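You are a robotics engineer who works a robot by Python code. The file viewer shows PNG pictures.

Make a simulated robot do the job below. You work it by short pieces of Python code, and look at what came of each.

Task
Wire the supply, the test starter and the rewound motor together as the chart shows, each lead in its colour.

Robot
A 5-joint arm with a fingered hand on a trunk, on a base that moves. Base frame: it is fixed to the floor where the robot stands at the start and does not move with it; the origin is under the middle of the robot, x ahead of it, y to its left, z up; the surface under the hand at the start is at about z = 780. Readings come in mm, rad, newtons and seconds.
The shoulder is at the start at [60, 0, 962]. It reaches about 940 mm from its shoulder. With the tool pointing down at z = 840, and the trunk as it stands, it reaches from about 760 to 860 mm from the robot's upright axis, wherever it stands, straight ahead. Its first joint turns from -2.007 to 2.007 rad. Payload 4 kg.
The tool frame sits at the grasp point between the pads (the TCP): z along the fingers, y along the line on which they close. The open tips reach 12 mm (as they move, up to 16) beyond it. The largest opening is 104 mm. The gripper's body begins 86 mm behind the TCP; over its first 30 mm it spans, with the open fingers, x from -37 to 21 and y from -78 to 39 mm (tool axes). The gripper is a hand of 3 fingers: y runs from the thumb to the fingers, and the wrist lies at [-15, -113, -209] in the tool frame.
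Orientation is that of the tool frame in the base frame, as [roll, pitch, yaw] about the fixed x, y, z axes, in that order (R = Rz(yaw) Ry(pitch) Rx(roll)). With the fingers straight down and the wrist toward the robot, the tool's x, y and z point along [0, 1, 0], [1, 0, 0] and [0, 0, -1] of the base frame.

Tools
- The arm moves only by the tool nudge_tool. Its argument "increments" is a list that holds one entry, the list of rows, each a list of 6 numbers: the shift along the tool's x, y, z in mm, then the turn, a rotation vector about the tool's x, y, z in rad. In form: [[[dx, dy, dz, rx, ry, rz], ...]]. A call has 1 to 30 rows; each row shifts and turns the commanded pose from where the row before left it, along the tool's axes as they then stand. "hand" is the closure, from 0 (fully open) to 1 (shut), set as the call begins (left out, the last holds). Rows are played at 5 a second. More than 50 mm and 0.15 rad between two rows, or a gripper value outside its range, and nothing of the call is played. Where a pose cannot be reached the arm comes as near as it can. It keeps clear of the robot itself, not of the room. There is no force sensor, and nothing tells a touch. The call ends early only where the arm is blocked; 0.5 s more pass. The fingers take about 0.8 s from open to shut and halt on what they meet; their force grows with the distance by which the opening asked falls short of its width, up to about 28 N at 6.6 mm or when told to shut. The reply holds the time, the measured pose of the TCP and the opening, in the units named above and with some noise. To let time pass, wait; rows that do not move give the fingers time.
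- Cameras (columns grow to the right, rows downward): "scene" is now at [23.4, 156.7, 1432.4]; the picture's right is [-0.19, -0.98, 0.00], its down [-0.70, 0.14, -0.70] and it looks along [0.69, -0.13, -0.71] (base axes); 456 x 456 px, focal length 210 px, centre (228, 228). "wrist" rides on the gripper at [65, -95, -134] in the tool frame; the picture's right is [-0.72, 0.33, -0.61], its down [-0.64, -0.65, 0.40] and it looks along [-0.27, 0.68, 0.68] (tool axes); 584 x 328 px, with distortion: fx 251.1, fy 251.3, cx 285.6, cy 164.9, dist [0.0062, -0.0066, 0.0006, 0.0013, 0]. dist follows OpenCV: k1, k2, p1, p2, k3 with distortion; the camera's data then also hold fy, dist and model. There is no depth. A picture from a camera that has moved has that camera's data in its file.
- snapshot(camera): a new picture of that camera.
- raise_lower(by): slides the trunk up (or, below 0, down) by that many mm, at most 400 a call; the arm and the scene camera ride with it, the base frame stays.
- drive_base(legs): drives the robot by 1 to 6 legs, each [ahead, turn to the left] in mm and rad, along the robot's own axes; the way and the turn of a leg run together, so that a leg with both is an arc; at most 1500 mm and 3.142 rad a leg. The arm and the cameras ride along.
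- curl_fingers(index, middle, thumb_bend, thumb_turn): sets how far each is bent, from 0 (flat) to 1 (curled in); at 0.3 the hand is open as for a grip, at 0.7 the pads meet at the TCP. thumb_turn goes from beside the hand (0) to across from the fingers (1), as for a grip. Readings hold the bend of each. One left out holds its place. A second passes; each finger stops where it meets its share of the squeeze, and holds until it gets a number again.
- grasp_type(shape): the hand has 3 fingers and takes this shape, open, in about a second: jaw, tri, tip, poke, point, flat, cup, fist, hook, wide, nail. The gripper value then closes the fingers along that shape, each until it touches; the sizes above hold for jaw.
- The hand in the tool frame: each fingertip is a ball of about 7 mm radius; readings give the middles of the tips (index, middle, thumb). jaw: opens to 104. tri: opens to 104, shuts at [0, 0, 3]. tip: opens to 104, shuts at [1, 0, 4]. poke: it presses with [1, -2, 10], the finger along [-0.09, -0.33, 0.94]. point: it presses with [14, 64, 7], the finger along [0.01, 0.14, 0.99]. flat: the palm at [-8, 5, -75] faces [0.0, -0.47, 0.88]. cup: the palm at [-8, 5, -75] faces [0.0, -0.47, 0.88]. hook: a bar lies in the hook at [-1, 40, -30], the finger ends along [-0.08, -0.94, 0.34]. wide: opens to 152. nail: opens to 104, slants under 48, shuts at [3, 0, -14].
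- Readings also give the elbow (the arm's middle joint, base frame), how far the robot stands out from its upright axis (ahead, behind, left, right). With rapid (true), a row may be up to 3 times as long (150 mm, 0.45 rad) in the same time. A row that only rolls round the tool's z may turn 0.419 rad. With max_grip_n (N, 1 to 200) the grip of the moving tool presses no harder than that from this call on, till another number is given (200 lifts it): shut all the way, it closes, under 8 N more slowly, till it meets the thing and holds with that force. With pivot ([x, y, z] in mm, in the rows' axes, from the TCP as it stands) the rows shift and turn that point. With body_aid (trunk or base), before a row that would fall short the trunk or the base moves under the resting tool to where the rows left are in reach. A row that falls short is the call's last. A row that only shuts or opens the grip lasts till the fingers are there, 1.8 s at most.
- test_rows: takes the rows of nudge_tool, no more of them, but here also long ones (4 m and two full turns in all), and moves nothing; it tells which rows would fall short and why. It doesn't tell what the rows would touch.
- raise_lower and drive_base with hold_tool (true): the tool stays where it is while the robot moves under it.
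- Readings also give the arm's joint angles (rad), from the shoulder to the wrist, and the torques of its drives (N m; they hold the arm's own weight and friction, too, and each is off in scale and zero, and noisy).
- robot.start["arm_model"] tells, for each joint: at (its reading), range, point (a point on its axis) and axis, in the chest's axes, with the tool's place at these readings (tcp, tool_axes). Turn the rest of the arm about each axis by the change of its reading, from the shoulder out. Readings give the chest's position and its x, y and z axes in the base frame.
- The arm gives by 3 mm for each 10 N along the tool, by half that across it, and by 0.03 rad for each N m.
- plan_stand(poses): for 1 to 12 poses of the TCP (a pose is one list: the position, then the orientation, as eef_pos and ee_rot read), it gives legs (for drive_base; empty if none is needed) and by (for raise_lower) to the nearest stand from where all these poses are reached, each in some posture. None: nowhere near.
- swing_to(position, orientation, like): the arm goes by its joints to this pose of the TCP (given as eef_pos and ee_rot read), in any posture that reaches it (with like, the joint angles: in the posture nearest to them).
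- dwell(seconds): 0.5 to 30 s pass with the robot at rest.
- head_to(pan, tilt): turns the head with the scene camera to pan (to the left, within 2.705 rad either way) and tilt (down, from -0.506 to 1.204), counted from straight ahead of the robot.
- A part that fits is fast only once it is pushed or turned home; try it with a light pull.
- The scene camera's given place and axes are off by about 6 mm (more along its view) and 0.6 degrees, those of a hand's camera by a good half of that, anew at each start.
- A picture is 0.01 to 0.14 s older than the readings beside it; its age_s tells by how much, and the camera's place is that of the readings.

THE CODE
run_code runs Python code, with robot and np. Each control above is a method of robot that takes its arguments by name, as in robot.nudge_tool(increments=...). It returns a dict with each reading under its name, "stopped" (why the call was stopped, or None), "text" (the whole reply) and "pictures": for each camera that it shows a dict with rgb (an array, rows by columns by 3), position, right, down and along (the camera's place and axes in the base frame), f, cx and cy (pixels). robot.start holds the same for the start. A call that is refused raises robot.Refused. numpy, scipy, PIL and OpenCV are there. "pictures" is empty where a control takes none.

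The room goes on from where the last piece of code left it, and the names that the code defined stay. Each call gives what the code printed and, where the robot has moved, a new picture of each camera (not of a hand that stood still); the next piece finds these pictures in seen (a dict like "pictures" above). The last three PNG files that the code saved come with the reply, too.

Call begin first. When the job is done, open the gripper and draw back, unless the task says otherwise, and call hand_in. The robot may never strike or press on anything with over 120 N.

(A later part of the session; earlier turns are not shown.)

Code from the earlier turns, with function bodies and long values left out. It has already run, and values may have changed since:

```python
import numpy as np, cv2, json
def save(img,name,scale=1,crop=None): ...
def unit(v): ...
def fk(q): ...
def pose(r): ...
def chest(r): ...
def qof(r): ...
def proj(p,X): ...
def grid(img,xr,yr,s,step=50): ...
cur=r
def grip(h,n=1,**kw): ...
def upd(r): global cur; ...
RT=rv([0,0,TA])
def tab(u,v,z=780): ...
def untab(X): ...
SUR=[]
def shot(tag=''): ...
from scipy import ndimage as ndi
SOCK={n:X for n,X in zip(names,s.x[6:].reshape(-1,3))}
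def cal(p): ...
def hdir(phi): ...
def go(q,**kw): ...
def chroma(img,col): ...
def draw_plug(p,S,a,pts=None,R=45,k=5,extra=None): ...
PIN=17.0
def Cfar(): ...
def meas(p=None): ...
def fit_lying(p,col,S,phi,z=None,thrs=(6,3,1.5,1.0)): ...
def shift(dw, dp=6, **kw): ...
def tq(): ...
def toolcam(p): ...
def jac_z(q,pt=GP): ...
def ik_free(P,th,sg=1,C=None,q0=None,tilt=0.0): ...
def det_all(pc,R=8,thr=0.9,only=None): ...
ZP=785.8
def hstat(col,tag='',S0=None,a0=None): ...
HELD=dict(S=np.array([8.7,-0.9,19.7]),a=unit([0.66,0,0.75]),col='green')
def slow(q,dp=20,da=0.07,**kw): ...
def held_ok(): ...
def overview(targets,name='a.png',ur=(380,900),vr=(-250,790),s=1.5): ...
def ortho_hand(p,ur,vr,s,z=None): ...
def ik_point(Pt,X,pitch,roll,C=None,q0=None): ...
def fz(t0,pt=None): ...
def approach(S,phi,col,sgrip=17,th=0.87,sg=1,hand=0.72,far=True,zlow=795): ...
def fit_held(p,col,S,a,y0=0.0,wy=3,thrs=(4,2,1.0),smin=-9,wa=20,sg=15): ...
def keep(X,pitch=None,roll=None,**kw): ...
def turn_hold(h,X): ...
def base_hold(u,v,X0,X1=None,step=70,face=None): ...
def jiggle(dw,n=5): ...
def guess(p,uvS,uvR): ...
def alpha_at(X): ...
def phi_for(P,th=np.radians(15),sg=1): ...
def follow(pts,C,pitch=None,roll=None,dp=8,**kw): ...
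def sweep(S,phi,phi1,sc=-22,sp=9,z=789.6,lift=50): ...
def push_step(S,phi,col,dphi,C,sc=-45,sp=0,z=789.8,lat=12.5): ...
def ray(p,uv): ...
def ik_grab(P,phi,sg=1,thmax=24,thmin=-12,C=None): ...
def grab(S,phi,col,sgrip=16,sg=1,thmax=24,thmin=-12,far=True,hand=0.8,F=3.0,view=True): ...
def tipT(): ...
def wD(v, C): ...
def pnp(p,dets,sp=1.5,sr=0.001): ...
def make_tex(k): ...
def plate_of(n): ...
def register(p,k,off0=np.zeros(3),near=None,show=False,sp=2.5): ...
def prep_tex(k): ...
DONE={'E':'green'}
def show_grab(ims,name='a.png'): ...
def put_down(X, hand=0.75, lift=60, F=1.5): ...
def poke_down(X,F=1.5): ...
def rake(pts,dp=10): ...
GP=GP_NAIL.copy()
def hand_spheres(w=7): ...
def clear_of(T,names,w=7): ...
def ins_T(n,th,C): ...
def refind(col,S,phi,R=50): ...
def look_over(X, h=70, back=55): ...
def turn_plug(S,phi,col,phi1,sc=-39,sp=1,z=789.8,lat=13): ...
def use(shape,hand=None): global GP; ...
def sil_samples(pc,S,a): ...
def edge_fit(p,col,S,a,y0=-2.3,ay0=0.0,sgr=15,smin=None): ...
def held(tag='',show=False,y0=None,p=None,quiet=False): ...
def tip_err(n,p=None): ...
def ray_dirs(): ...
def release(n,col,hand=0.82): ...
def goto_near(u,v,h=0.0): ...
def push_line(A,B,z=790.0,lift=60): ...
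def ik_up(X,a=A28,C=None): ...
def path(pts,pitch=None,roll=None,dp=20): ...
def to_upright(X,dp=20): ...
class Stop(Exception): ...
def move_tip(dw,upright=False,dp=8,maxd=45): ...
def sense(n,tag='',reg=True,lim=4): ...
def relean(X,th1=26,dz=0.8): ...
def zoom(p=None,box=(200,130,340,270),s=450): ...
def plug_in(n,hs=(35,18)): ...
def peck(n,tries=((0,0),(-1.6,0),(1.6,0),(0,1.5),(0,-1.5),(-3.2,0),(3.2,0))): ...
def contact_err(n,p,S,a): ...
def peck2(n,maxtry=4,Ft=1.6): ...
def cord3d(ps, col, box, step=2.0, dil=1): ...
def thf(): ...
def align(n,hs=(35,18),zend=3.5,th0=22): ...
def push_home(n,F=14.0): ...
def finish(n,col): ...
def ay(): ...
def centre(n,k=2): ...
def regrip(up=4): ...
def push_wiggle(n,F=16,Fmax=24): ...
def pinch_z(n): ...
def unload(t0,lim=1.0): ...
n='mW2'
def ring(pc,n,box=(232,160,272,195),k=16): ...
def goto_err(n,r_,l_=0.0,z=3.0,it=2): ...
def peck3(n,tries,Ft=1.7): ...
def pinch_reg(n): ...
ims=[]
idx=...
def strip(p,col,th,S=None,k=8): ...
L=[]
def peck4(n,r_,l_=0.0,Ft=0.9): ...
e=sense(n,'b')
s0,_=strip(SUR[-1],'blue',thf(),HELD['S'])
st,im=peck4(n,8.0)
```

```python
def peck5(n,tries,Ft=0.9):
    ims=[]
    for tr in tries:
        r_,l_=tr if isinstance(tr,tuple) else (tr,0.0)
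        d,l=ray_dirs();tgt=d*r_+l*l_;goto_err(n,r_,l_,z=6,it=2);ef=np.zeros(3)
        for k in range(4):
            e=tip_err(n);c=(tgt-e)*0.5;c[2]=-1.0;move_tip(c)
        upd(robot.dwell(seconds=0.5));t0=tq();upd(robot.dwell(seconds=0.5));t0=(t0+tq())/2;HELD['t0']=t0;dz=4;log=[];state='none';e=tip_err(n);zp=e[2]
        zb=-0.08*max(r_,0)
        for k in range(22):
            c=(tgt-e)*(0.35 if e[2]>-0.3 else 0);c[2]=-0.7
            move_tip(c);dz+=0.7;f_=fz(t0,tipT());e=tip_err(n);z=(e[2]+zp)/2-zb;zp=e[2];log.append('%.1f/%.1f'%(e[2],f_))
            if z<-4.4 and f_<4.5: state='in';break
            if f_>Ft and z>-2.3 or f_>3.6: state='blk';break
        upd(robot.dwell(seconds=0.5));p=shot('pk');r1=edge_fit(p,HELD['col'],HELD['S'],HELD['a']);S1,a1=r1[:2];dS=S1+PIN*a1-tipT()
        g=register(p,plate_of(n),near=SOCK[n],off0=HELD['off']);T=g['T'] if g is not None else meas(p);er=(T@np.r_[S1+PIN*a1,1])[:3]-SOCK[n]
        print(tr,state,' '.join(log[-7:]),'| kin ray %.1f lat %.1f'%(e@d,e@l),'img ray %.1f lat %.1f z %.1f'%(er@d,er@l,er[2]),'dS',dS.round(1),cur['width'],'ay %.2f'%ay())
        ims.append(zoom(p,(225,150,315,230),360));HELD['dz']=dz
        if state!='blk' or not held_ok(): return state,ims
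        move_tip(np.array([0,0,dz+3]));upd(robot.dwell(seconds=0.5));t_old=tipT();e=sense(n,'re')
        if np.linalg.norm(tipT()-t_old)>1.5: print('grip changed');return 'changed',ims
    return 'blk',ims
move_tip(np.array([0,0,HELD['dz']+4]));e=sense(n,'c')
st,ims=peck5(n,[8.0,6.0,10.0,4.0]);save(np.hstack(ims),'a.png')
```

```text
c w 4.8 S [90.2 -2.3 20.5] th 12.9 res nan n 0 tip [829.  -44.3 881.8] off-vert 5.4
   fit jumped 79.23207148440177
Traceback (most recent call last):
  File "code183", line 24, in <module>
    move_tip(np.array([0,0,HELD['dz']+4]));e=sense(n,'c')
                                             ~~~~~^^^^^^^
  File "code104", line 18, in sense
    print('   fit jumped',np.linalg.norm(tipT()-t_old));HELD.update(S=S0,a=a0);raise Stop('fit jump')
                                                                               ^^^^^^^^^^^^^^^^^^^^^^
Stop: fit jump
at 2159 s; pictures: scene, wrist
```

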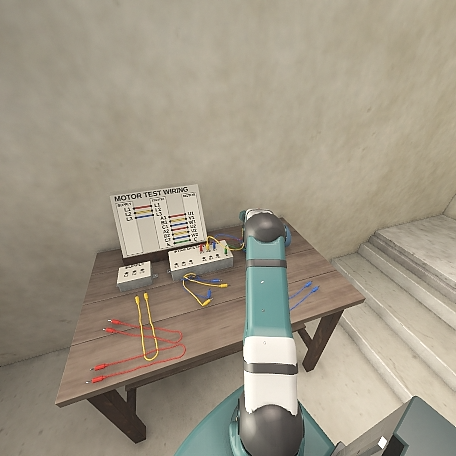

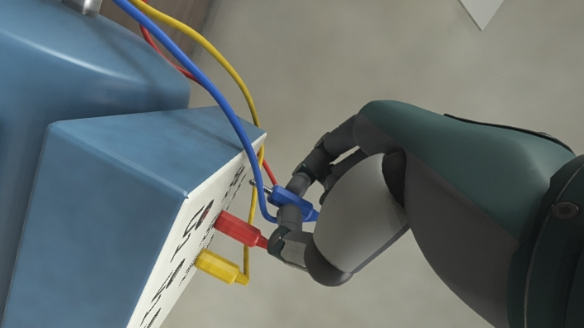

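```python
def held(tag='',show=False,y0=None,p=None,quiet=False):
    a=p or shot(tag);best=None;starts=[(HELD['S'],HELD['a'])]
    try:
        s_=fit_held(a,HELD['col'],HELD['S'],unit(HELD['a']*[1,0,1]),y0=-2.3,smin=-20,thrs=(6,3,1.5,0.8),wa=300)[:2]
        if np.linalg.norm(s_[0]-HELD['S'])<12: starts.append(s_)
    except Exception as ex: pass
    for S0,a0 in starts:
        r_=edge_fit(a,HELD['col'],S0,a0);sc=r_[4]/(0.15+r_[3]) if r_[4]>10 else -1
        if best is None or sc>best[0]: best=(sc,r_)
    S1,a1,im,med,n=best[1]
    if best[0]<0: print('held: no fit');HELD.update(im=im,p=a);return im
    HELD.update(S=S1,a=a1,im=im,p=a)
    if not quiet:
        T=meas(a);aw=T[:3,:3]@a1
        print(tag,'w',a['r']['width'],'S',S1.round(1),'th %.1f'%np.degrees(np.arctan2(a1[2],a1[0])),'res %.2f n %d'%(med,n),'tip',untab((T@np.r_[S1+PIN*a1,1])[:3]).round(1),'off-vert %.1f'%np.degrees(np.arccos(-aw[2])))
    return im
e=sense(n,'c')
st,ims=peck5(n,[8.0,6.0,10.0,4.0]);save(np.hstack(ims),'a.png')
```

```text
c w 4.8 S [16.4 -2.3 -8.4] th 18.5 res 0.16 n 49 tip [827.6 -42.2 960.9] off-vert 0.1
   err [ 6.746 -2.3    5.412] cc 0.94 n 4890 off [-0.792 -0.286 -0.377]
8.0 blk 1.3/-0.2 1.2/-0.2 -0.3/-0.1 -1.1/0.9 -1.3/1.8 | kin ray 8.2 lat -0.3 img ray 8.3 lat -0.5 z -2.5 dS [-0.5  0.   2. ] 5.0 ay -0.08
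re w 4.6 S [16.3 -2.3 -8.5] th 17.6 res 0.20 n 48 tip [828.1 -42.2 964.7] off-vert 0.8
   err [ 6.638 -2.26   8.515] cc 0.94 n 6951 off [-1.555  0.33  -1.759]
6.0 blk 0.2/-0.2 0.6/0.1 -0.5/-0.1 -0.4/-0.0 -2.3/-0.1 -3.1/1.2 | kin ray 6.6 lat -0.3 img ray 5.8 lat 0.6 z -2.3 dS [0.5 0.  0.5] 4.6 ay -0.20
re w 4.6 S [16.3 -2.3 -8.4] th 17.9 res 0.17 n 49 tip [826.2 -43.  965.8] off-vert 0.5
   err [ 6.01  -3.494  8.671] cc 0.94 n 6504 off [ 0.372  0.862 -2.335]
10.0 blk -0.6/-0.2 -0.5/0.0 -1.8/-0.3 -2.1/-0.4 -2.0/0.1 -2.5/0.7 -3.2/3.3 | kin ray 10.3 lat 0.1 img ray 9.8 lat -2.2 z -1.7 dS [-1.9  0.   2.5] 4.8 ay -0.19
re w 4.8 S [16.2 -2.3 -8.4] th 18.3 res 0.05 n 48 tip [829.8 -44.  965.6] off-vert 0.2
   err [ 8.903 -4.667  9.462] cc 0.94 n 6197 off [-0.546  0.022 -0.423]
4.0 in -2.5/0.8 -2.8/2.0 -3.8/0.8 -4.0/1.9 -4.6/2.8 -4.8/3.0 -5.6/4.4 | kin ray 4.2 lat -0.7 img ray 1.3 lat 0.8 z -5.7 dS [ 0.6  0.  -1.6] 4.9 ay -0.14
at 2199 s; pictures: scene, wrist, a.png
```

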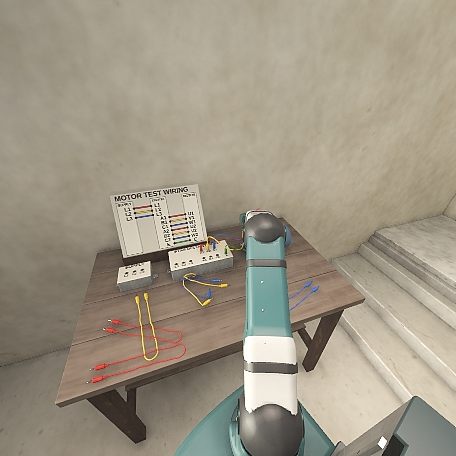

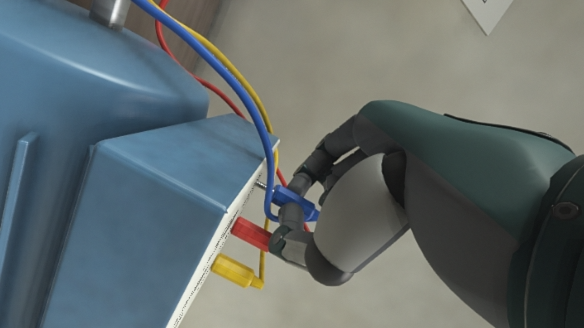

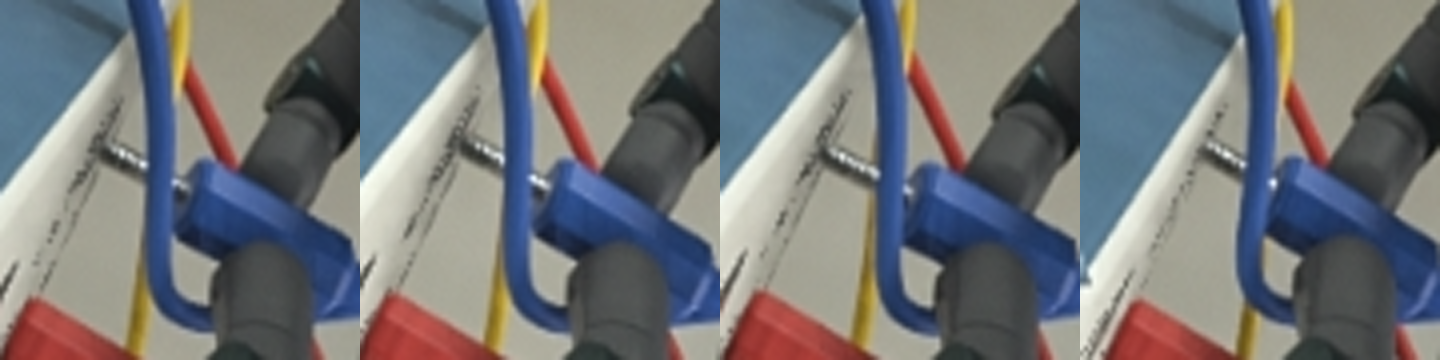

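```python
def push2(n,Fmax=16,rt=0.8):
    t0=HELD['t0'];log=[];d,l=ray_dirs();e=tip_err(n);f_=0
    for k in range(26):
        c=(d*rt-e)*0.4;c[2]=0;c=c*min(1,1.2/max(np.linalg.norm(c),1e-6));c[2]=-1.3
        move_tip(c);f_=fz(t0,tipT());e=tip_err(n);z=e[2];log.append('%.1f/%.1f'%(z,f_))
        if (f_>13 and z<-17) or f_>Fmax or z<-22 or not cur['width']>1.5: break
    print('push',' '.join(log),'ray %.1f lat %.1f'%(e@d,e@l));log=[];zp=z
    for k in range(14):
        move_tip(np.array([0,0,2.0 if f_>3 else 1.0]));f_=fz(t0,tipT());z=tip_err(n)[2];log.append('%.1f/%.1f'%(z,f_))
        if f_<(-1.8 if zp<-17 else 0.8): break
    print('back',' '.join(log))
    if zp<-17: move_tip(np.array([0,0,-1.2]))
    return zp,z
print(push2(n));upd(robot.dwell(seconds=0.5));save(zoom(),'a.png')
```

```text
push -6.1/5.0 -6.1/6.8 -7.0/8.0 -9.8/7.2 -11.5/7.1 -11.7/8.3 -11.8/9.8 -12.2/11.8 -12.5/13.6 -13.2/14.0 -14.0/14.6 -14.0/14.9 -14.2/16.0 ray 0.9 lat -0.5
back -14.2/13.9 -14.6/12.2 -13.9/9.1 -13.6/7.2 -14.0/4.2 -13.7/2.3 -11.8/-1.5
(np.float64(-14.214914031293688), np.float64(-11.765954059081423))
at 2209 s; pictures: scene, wrist, a.png
```

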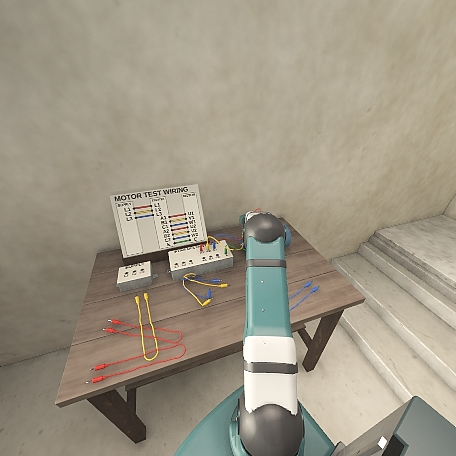

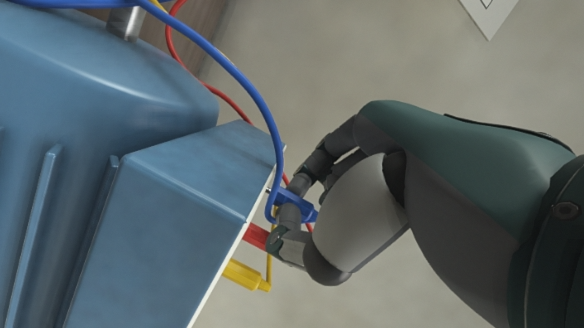

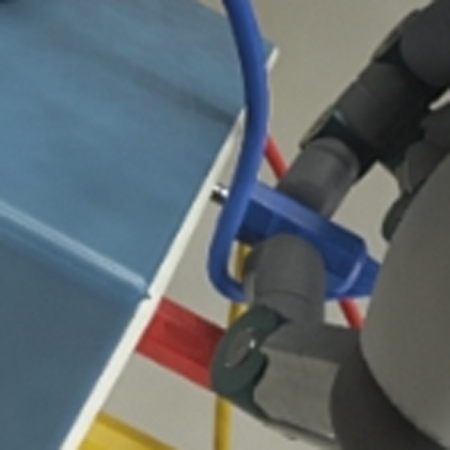

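```python
def pinch_at(n,z,fw=1.5,it=2):
    T=pose(cur);w=T[:3,2].copy();w[2]=0;w=unit(w)
    for k in range(it):
        upd(robot.dwell(seconds=0.5));p=shot('pa');g=register(p,plate_of(n),near=SOCK[n],off0=HELD['off'])
        if g is not None and g['cc']>0.88 and np.linalg.norm(g['off'])<3.5: T=g['T']
        else: T=meas(p);T[:3,3]+=HELD['off']
        e=(T@np.r_[2.8,-2.0,-14.3,1])[:3]-SOCK[n];c=w*fw+[0,0,z]-e;print('  pinch',untab(e).round(1))
        if np.linalg.norm(c[:2])>7: raise Stop('far')
        shift(c if k==0 else c*0.8)
def neck_close(n,z=42.5):
    grip(0.84,4);pinch_at(n,z);upd(robot.dwell(seconds=0.5));i0=zoom();HELD['t0']=tq()
    grip(1.0,8,max_grip_n=6);upd(robot.dwell(seconds=0.5));print(cur['width'],untab(pinch_z(n)).round(1),round(fz(HELD['t0']),1));return [i0,zoom()]
def neck_push(n,Fmax=22):
    t0=HELD['t0'];grip(1.0,3,max_grip_n=15);log=[]
    for k in range(26):
        shift([0,0,-1.5]);f_=fz(t0,GP);e=pinch_z(n);log.append('%.1f/%.1f'%(e[2],f_))
        if f_>Fmax or e[2]<31.5 or (f_>17 and e[2]<35): break
    print(' '.join(log),untab(e).round(1),cur['width']);upd(robot.dwell(seconds=0.5));im=zoom();unload(t0,2.0);grip(1.0,1,max_grip_n=200);return im
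ims=neck_close(n);save(np.hstack(ims),'a.png')
```

```text
pinch [ 0.3  0.2 20.9]
  pinch [ 0.  -0.7 42.3]
1.2 [-0.  -1.1 42.9] 0.9
at 2217 s; pictures: scene, wrist, a.png
```

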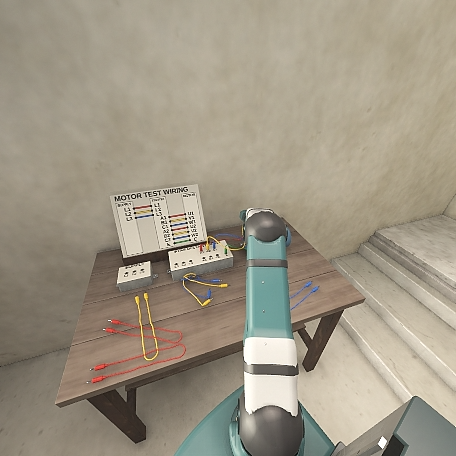

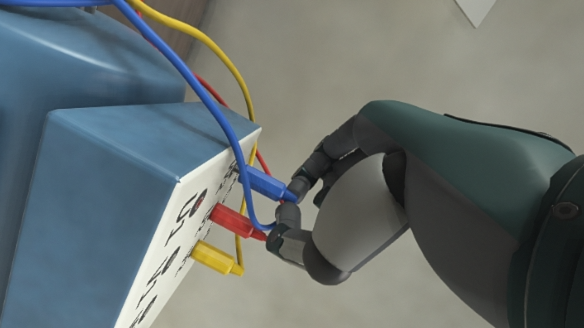

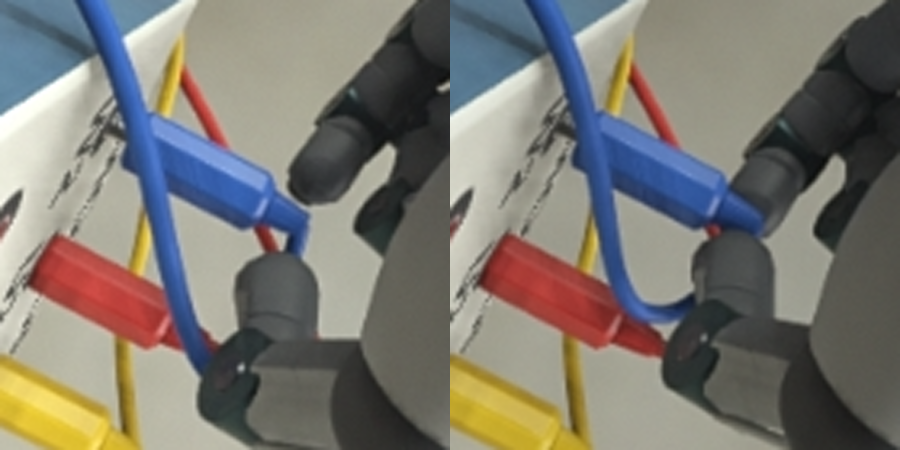

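```python
im=neck_push(n)
im2,w=release(n,'blue');shift(-w*45+[0,0,60],dp=20);b=shot('chk2')
save(np.hstack([im,cv2.resize(im2,(450,450))]),'a.png')
path([tab(660,20,1100)])
acc=overview([(tab(760,20,880),300,1.1,0.3)],name='c.png',ur=(500,900),vr=(-250,400),s=1.0);save(SUR[-1]['rgb'],'b.png',2)
```

```text
41.7/3.4 40.4/5.9 39.8/7.6 39.1/8.9 40.2/12.1 39.9/12.9 38.4/15.4 38.0/16.8 38.3/19.5 38.1/20.8 38.9/22.8 [ 0.4 -0.3 38.9] 0.1
at 2238 s; pictures: scene, wrist, a.png, c.png, b.png
```

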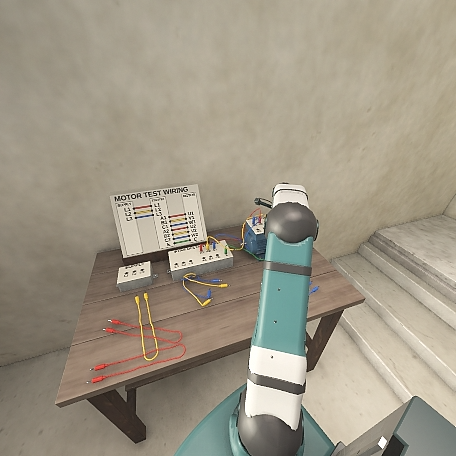

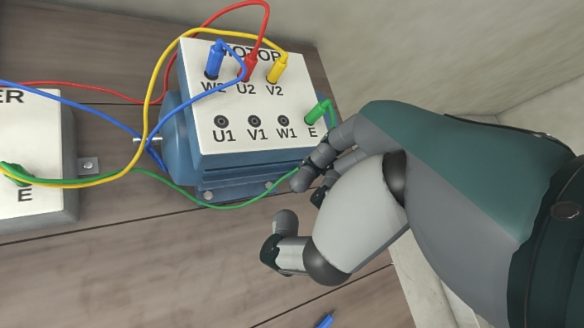

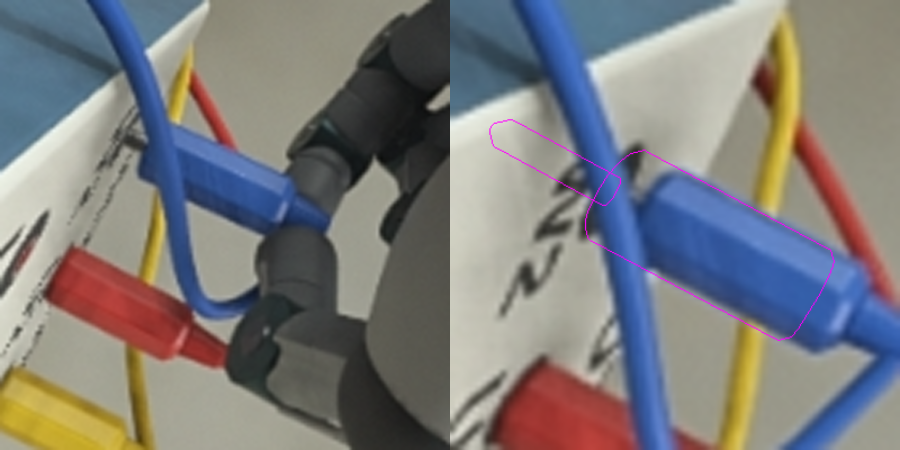

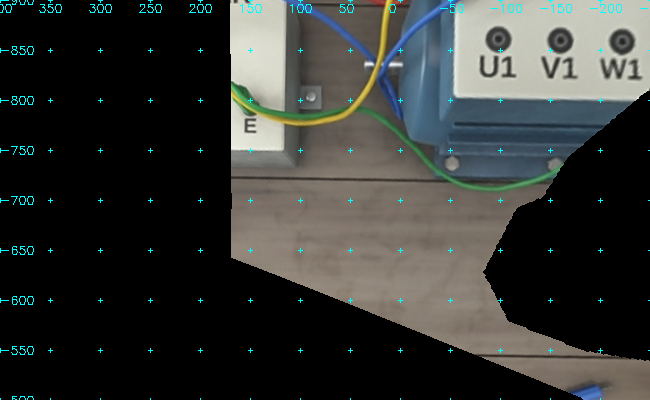

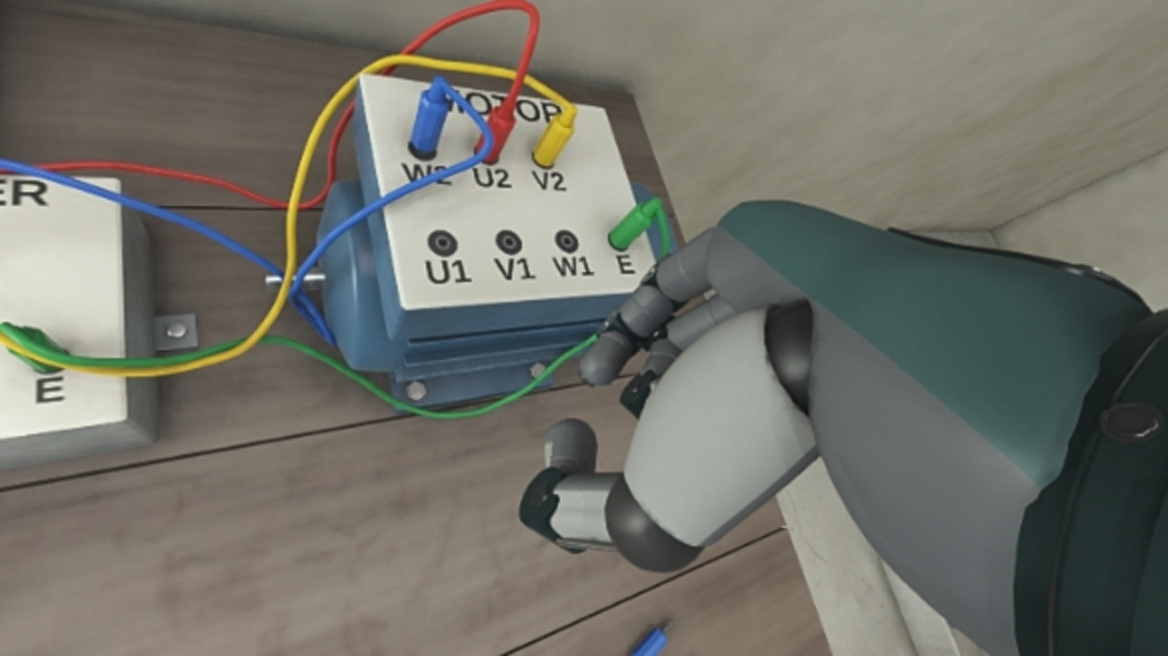

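```python
zs=[i for i,p in enumerate(SUR) if p['tag']=='z'];print(zs[-8:])
L=[]
for i,nn,h in [(zs[-3],'mW2',5),(zs[-2],'mW2',5),(zs[-1],'mW2',5)]:
    p=SUR[i];g=register(p,'mo',near=SOCK[nn],off0=HELD['off']);print(g['cc'],untab((g['T']@np.r_[2.8,-2,-14.3,1])[:3]-SOCK[nn]),p['r']['fingertips'])
    L.append(cv2.resize(draw_plug(g['pc'],SOCK[nn]+[0,0,h],np.array([0,0,-1.]),k=5,R=45),(500,500)))
save(np.hstack(L),'a.png')
```

```text
[311, 312, 313, 314, 361, 364, 365, 366]
0.9367779759519995 [ 0.971 -1.033 42.774] [[3.6, 16.2, -14.1], [-9.2, -4.3, -47.7], [1.5, -16.4, -14.8]]
0.929210354409031 [ 1.077 -1.216 42.74 ] [[3.9, 5.0, -14.5], [-8.6, -4.8, -53.0], [2.9, -11.5, -16.0]]
0.8933679666544976 [ 0.734 -0.253 38.851] [[4.9, 3.6, -15.1], [-9.5, -2.2, -58.5], [1.7, -9.0, -16.5]]
at 2238 s; pictures: a.png
```

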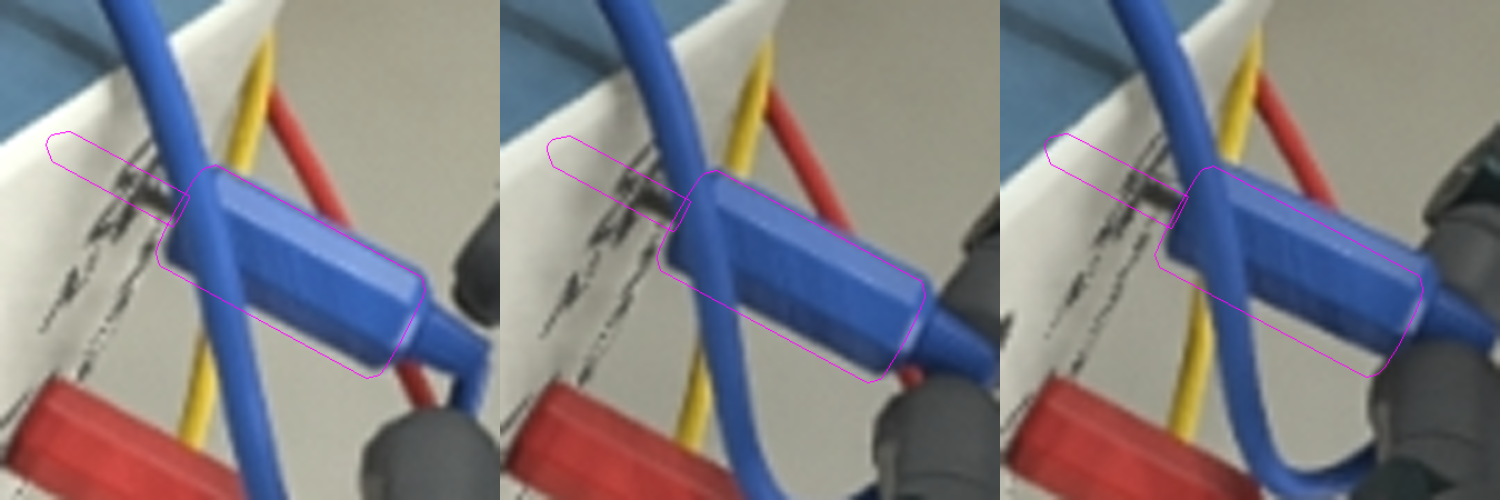

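```python
ch2=[p for p in SUR if p['tag']=='chk2'][-1];ch1=[p for p in SUR if p['tag']=='chk'][-1];pn=SUR[zs[-3]]
path([tab(680,60,1120)]);slow(qof(ch2['r']),dp=20);slow(qof(ch1['r']),dp=15)
qn=qof(pn['r']);T=pose(pn['r']);w=T[:3,2].copy();w[2]=0;w=unit(w);Xn=(chest(cur)@fk(qn)@np.r_[GP,1])[:3]
grip(0.82,2)
follow([Xn-w*18,Xn],chest(cur),dp=8)
pinch_at(n,42.5,fw=3.3);upd(robot.dwell(seconds=0.5));i0=zoom();HELD['t0']=tq()
grip(1.0,8,max_grip_n=6);upd(robot.dwell(seconds=0.5));print(cur['width'],untab(pinch_z(n)).round(1),round(fz(HELD['t0']),1))
def overlay(n,h=0,s=450):
    p=shot('ov1');g=register(p,plate_of(n),near=SOCK[n],off0=HELD['off']);return cv2.resize(draw_plug(g['pc'],SOCK[n]+[0,0,h],np.array([0,0,-1.]),k=5,R=45),(s,s))
save(np.hstack([i0,overlay(n,5)]),'a.png')
```

```text
pinch [-0.4 -0.6 42.3]
  pinch [ 1.8 -3.  42.2]
0.1 [ 0.7 -4.9 40.9] 0.7
at 2256 s; pictures: scene, wrist, a.png
```

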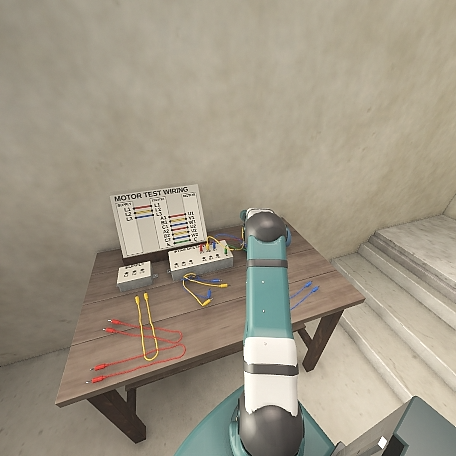

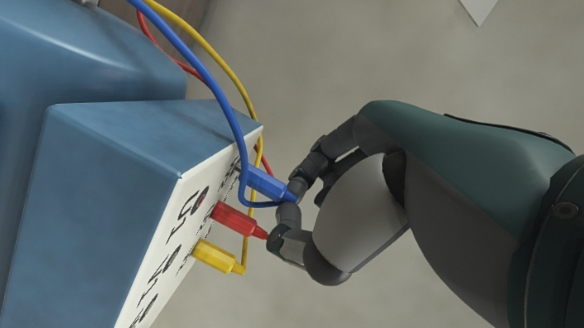

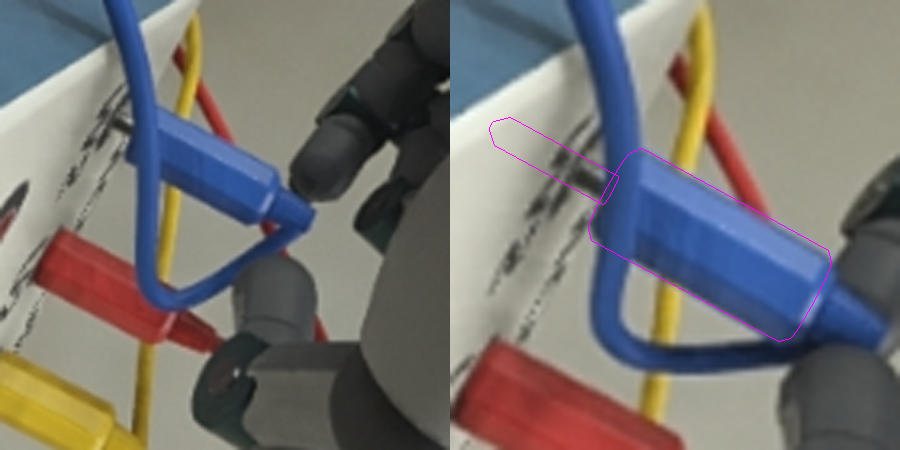

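```python
def plug_state(n,col,h):
    p=shot('ps');g=register(p,plate_of(n),near=SOCK[n],off0=HELD['off']);pc=g['pc'] if g is not None and g['cc']>0.8 else cal(p)
    img=p['rgb'];ch=chroma(img,col).astype(np.float32);o=pc['position'];d=SOCK[n]-o;d[2]=0;d=unit(d);l=np.array([-d[1],d[0],0])
    def prof(P): 
        uv=proj(pc,P).astype(np.float32);return cv2.remap(ch,uv[None,:,0],uv[None,:,1],cv2.INTER_CUBIC)[0]
    ts=np.arange(-13,13.01,0.25);pr=np.mean([prof(SOCK[n]+[0,0,h+s]+ts[:,None]*l) for s in (14,16,18,20)],0)
    g_=np.gradient(ndi.gaussian_filter1d(pr,1.5));sc=[(g_[i]-g_[i+48] if i+48<len(g_) else -1e9) for i in range(len(g_))];i=int(np.argmax(sc));lat=ts[i]+6.0
    zs=np.arange(22,44,0.25);pz=np.mean([prof(SOCK[n]+l*(lat+s)+np.c_[0*zs,0*zs,zs]) for s in (4.3,4.8)],0);gz=np.gradient(ndi.gaussian_filter1d(pz,1.5));top=zs[int(np.argmin(gz))]
    return lat,top,l,pc
def neck_push(n,col,Fmax=28,h=4):
    t0=HELD['t0'];grip(1.0,3,max_grip_n=15);log=[];ims=[]
    for k in range(22):
        lat,top,l,pc=plug_state(n,col,h);f_=fz(t0,GP);e=pinch_z(n);log.append('z%.1f F%.1f lat%.1f top%.1f |'%(e[2],f_,lat,top))
        if f_>Fmax or e[2]<31.5 or (f_>15 and e[2]<35.3): break
        shift(np.array([0,0,-1.6])-l*np.clip(lat*0.8,-1,1)*(abs(lat)>0.3))
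    print('\n'.join(log),untab(e).round(1),cur['width']);upd(robot.dwell(seconds=0.5));im=overlay(n);unload(t0,2.0);grip(1.0,1,max_grip_n=200);return im
im=neck_push(n,'blue');upd(robot.dwell(seconds=0.5));save(np.hstack([im,overlay(n)]),'a.png')
```

```text
z41.5 F0.9 lat0.2 top35.2 |
z41.4 F3.2 lat0.5 top35.2 |
z41.4 F5.7 lat0.2 top35.2 |
z41.4 F6.5 lat0.5 top35.2 |
z41.2 F8.9 lat0.2 top35.2 |
z40.5 F10.8 lat0.2 top35.2 |
z39.7 F12.4 lat0.2 top35.2 |
z39.4 F14.5 lat0.5 top35.0 |
z39.5 F16.8 lat0.8 top35.0 |
z35.4 F11.7 lat0.5 top31.5 |
z35.1 F14.0 lat0.2 top30.8 |
z34.9 F15.5 lat0.0 top30.5 | [ 1.5 -4.8 34.9] 0.1
at 2265 s; pictures: scene, wrist, a.png
```

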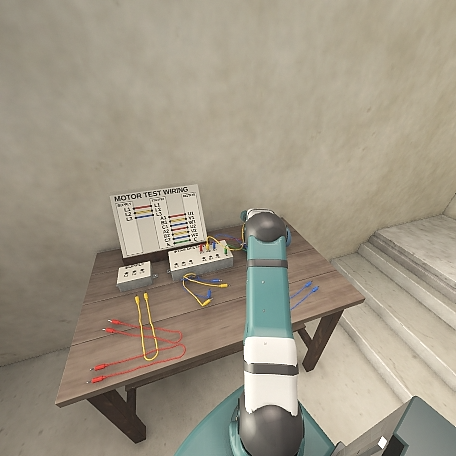

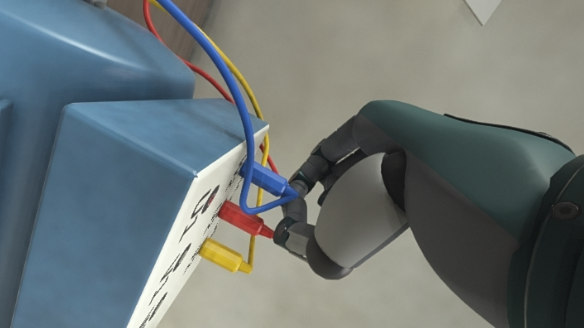

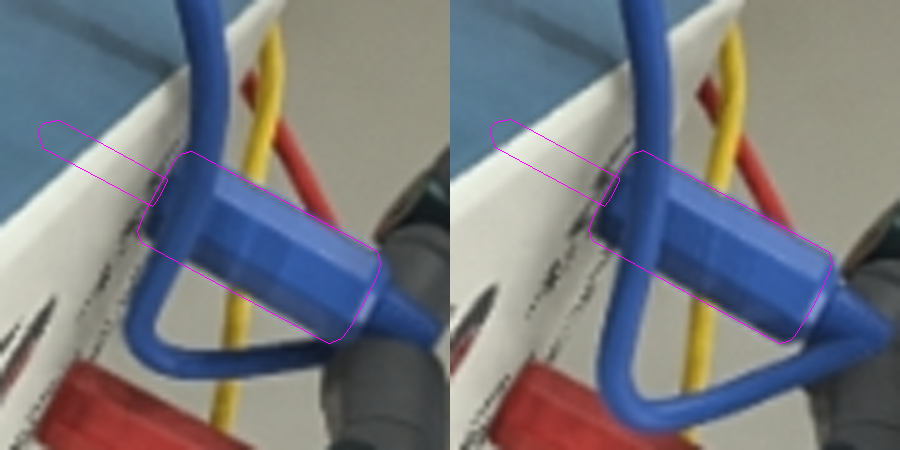

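```python
im2,w=release(n,'blue');DONE[n]='blue';shift(-w*45+[0,0,60],dp=20);b=shot('chk2')
save(np.hstack([cv2.resize(im2,(426,426)),cv2.resize(b['rgb'],(759,426))]),'c.png')
path([tab(640,20,1100)])
acc=overview([(tab(520,-80,780),360,1.3,0.3),(tab(620,250,780),360,1.3,0.4)],ur=(380,800),vr=(-380,500),s=1.6)
print(DONE)
```

```text
{'E': 'green', 'mE': 'green', 'C2': 'blue', 'B2': 'yellow', 'mV2': 'yellow', 'mU2': 'red', 'A2': 'red', 'mW2': 'blue'}
at 2279 s; pictures: scene, wrist, c.png, a.png
```

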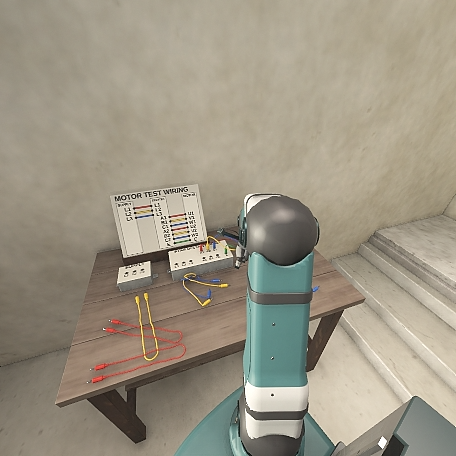

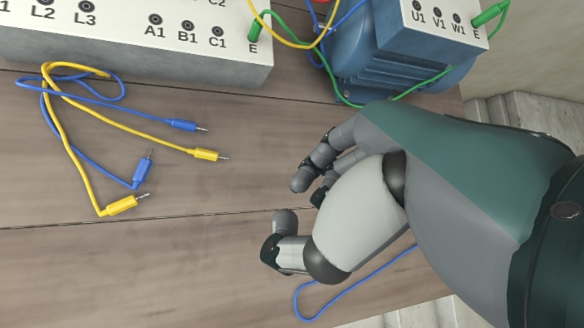

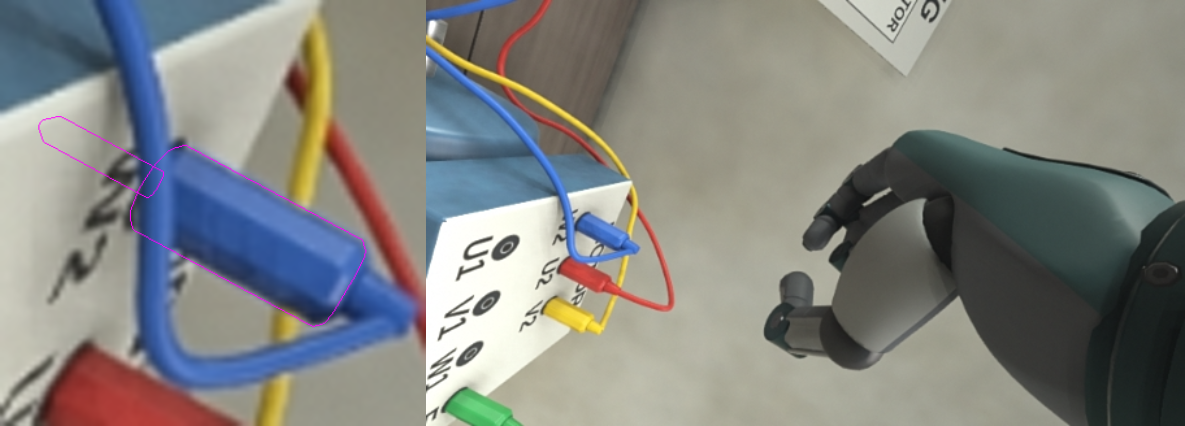

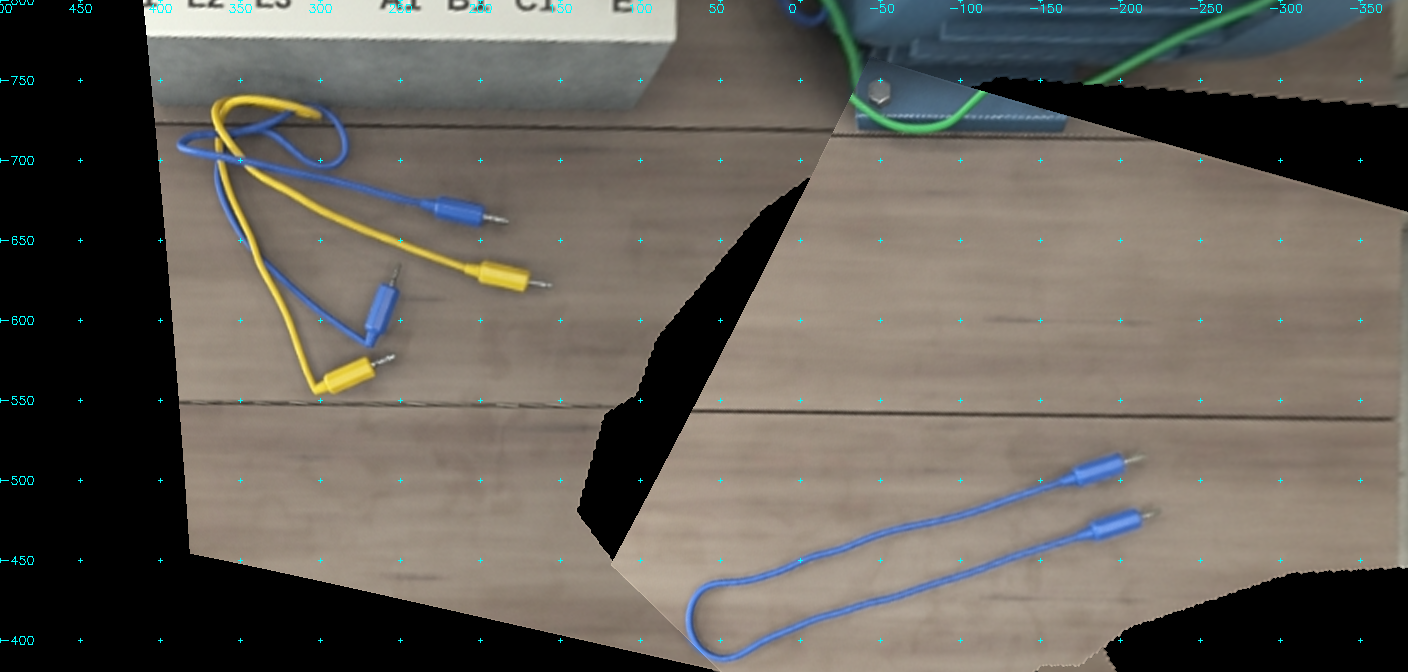

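```python
use('poke')
go(ik_free(tab(500,-100,950),0))
look_over(tab(495,-190),h=70,back=50)
p=shot('b2');S,phi,im=fit_lying(p,'blue',tab(512,-200,ZP),np.radians(-74),z=ZP);S2,phi2,im=fit_lying(p,'blue',tab(477,-212,ZP),np.radians(-74),z=ZP)
A=(S+S2)/2-hdir(phi)*2
push_line(A,A+RT@[62,22,0],z=789.5)
look_over(tab(555,-170),h=90,back=50)
S,phi,im=refind('blue',S+RT@[55,20,0],phi+0.3)
p=SUR[-1];o=ortho_hand(p,(400,700),(-300,100),2.2);save(grid(o,(400,700),(-300,100),2.2,20),'a.png')
```

```text
fit blue [ 512.088 -198.008  785.8  ] phi -72.0 n 125 rms 0.20
fit blue [ 477.886 -208.586  785.8  ] phi -72.4 n 117 rms 0.20
F -0.5 -0.7
plug blue [ 549.895 -161.818  785.8  ] phi -44.2 len 36.3 wid 12.6
fit blue [ 560.701 -172.197  785.8  ] phi -43.7 n 121 rms 0.19
at 2293 s; pictures: scene, wrist, a.png
```

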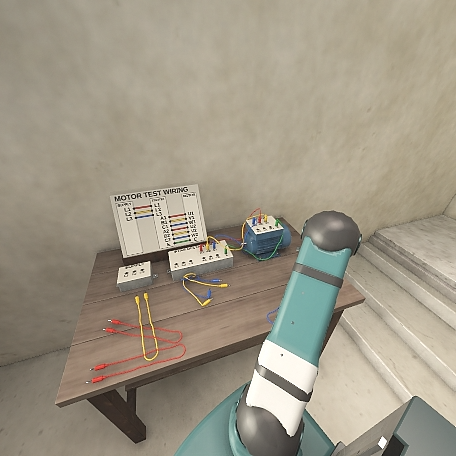

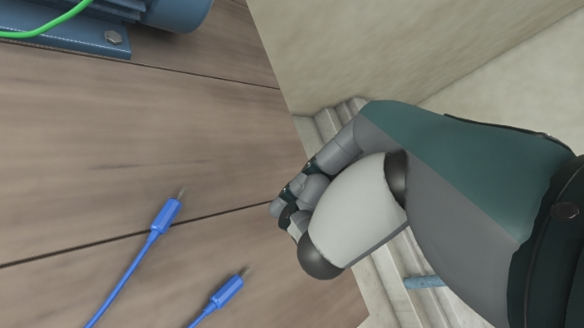

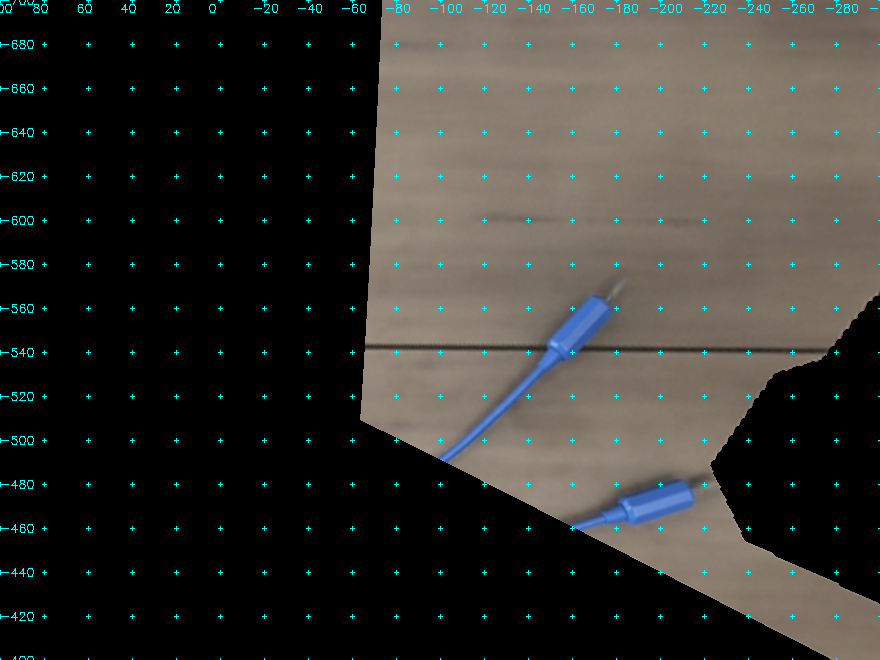

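```python
def nose_push(S,phi,col,dist,sp=2,lead=0.25):
    sg=np.sign(dist);nrm=hdir(phi+sg*(np.pi/2+lead*min(1,abs(dist)/50)));A=S+hdir(phi)*sp-hdir(phi+sg*np.pi/2)*19
    push_line(A,A+nrm*(abs(dist)+8),z=789.3,lift=45)
    S1=S+nrm*abs(dist);ph=phi+dist/115
    look_over(S1-hdir(ph)*15,h=80);return refind(col,S1,ph)
for k in range(3):
    if phi>np.radians(18): break
    S,phi,im=nose_push(S,phi,'blue',min(50,(np.radians(27)-phi)*115))
p=SUR[-1];o=ortho_hand(p,(400,700),(-300,100),2.2);save(grid(o,(400,700),(-300,100),2.2,20),'a.png')
print(ik_grab(S-hdir(phi)*16,phi,1,40,-24))
```

```text
F -0.1 0.5
plug blue [ 573.941 -126.173  785.8  ] phi -27.2 len 36.8 wid 12.9
fit blue [ 587.284 -132.781  785.8  ] phi -26.2 n 125 rms 0.17
F -0.8 0.1
plug blue [589.756 -82.976 785.8  ] phi -9.5 len 36.3 wid 13.1
fit blue [604.513 -85.246 785.8  ] phi -8.7 n 128 rms 0.19
F -0.1 1.9
plug blue [587.357 -37.978 785.8  ] phi 6.9 len 35.9 wid 13.4
fit blue [602.443 -35.821 785.8  ] phi 7.9 n 129 rms 0.18
(array([ 0.929,  0.791,  2.115, -0.677,  0.948]), {'th': np.float64(40.0), 'skew': np.float64(5.6), 'err': np.float64(0.0)})
at 2316 s; pictures: scene, wrist, a.png
```

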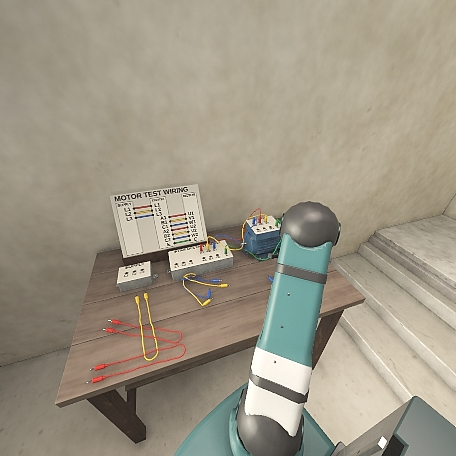

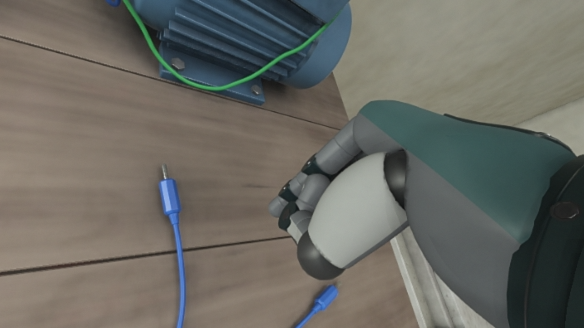

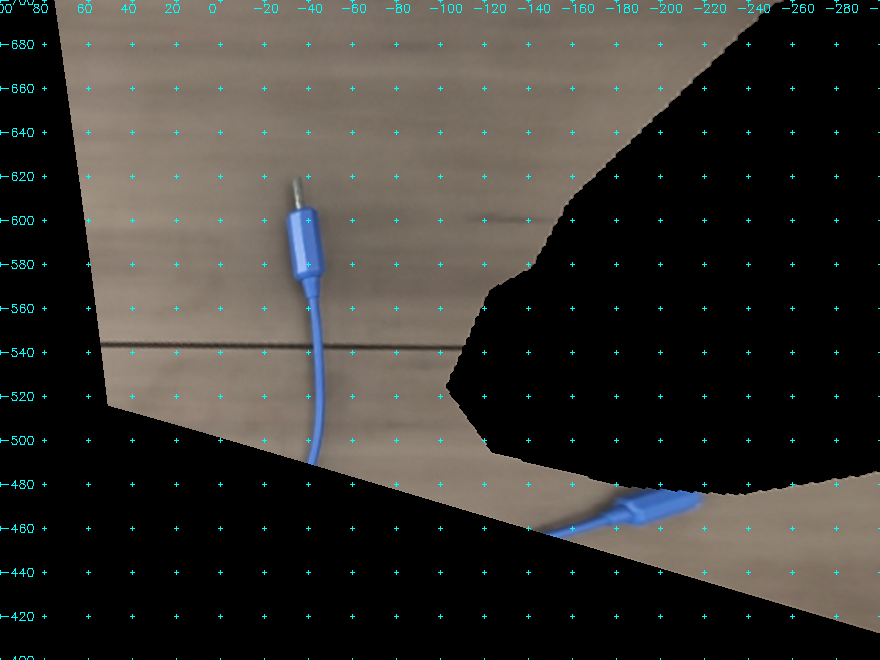

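```python
S,phi,im=nose_push(S,phi,'blue',54)
q,info=ik_grab(S-hdir(phi)*16,phi,1,40,-24);print(info)
if 17<info['th']<33:
    Sb,phb=S,phi;use('nail',0.8)
    S,phi,ims=grab(Sb,phb,'blue',thmin=22,thmax=26);show_grab(ims);print(ay())
    path([np.r_[(S-hdir(phi)*16)[:2],880]],dp=16);held('up');s0,_=strip(SUR[-1],'blue',thf(),HELD['S']);save(s0,'b.png')
    for nn,nb in [('C1',['E','C2','B2','A2']),('mW1',['mE','mW2','mU2','mV2'])]:
        T,e,q=ins_T(nn,np.radians(22),Cfar());print(nn,e,q,clear_of(T,nb),clear_of(T,nb,w=19))
```

```text
F 0.5 1.4
plug blue [573.913   9.01  785.8  ] phi 17.2 len 36.6 wid 13.5
fit blue [588.583  13.949 785.8  ] phi 18.2 n 127 rms 0.19
{'th': np.float64(37.5), 'skew': np.float64(0.0), 'err': np.float64(0.0)}
at 2324 s; pictures: scene, wrist
```

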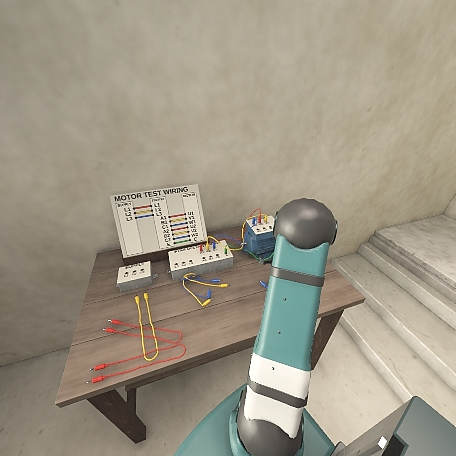

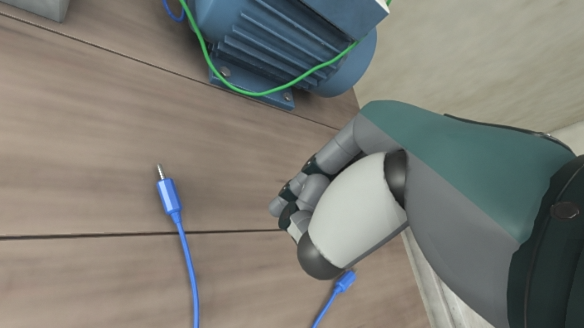

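```python
Sb,phb=S,phi;use('nail',0.8)
S,phi,ims=grab(Sb,phb,'blue',thmin=22,thmax=28);show_grab(ims);print(ay())
path([np.r_[(S-hdir(phi)*16)[:2],880]],dp=16);held('up');s0,_=strip(SUR[-1],'blue',thf(),HELD['S']);save(s0,'b.png')
for nn,nb in [('C1',['E','C2','B2','A2']),('mW1',['mE','mW2','mU2','mV2'])]:
    T,e,q=ins_T(nn,np.radians(24),Cfar());print(nn,e,q,clear_of(T,nb),clear_of(T,nb,w=19))
```

```text
fit blue [589.477  14.432 785.8  ] phi 18.0 n 129 rms 0.20
{'th': np.float64(28.0), 'skew': np.float64(8.3), 'err': np.float64(0.0)}
touch z 787.6 F 3.2
w 8.2 7.0 [[4.5, 9.7, -12.6], [-9.4, -2.2, -58.9], [2.2, -12.7, -15.9]]
got w 7.0 S [16.1 -2.3 -5.1] th 30.7 res 0.12 n 39 tip [603.   24.5 800.7] off-vert 87.3
-0.16351213341218773
up w 6.9 S [16.3 -2.3 -5.3] th 29.2 res 0.13 n 40 tip [603.1  24.9 877.7] off-vert 89.0
C1 3.9000014553530985e-13 [ 0.403  0.83   1.85  -0.779 -1.309] {'E': 19.9, 'C2': 31.8, 'B2': 22.7, 'A2': 29.6} {'E': 19.4, 'C2': 30.7, 'B2': 20.4, 'A2': 26.2}
mW1 1.6660620738298653e-13 [ 0.779  0.788  1.51  -0.396 -1.309] {'mE': 18.5, 'mW2': 18.1, 'mU2': 5.2, 'mV2': 16.5} {'mE': 18.2, 'mW2': 15.5, 'mU2': 2.5, 'mV2': 14.2}
at 2340 s; pictures: scene, wrist, a.png, b.png
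```

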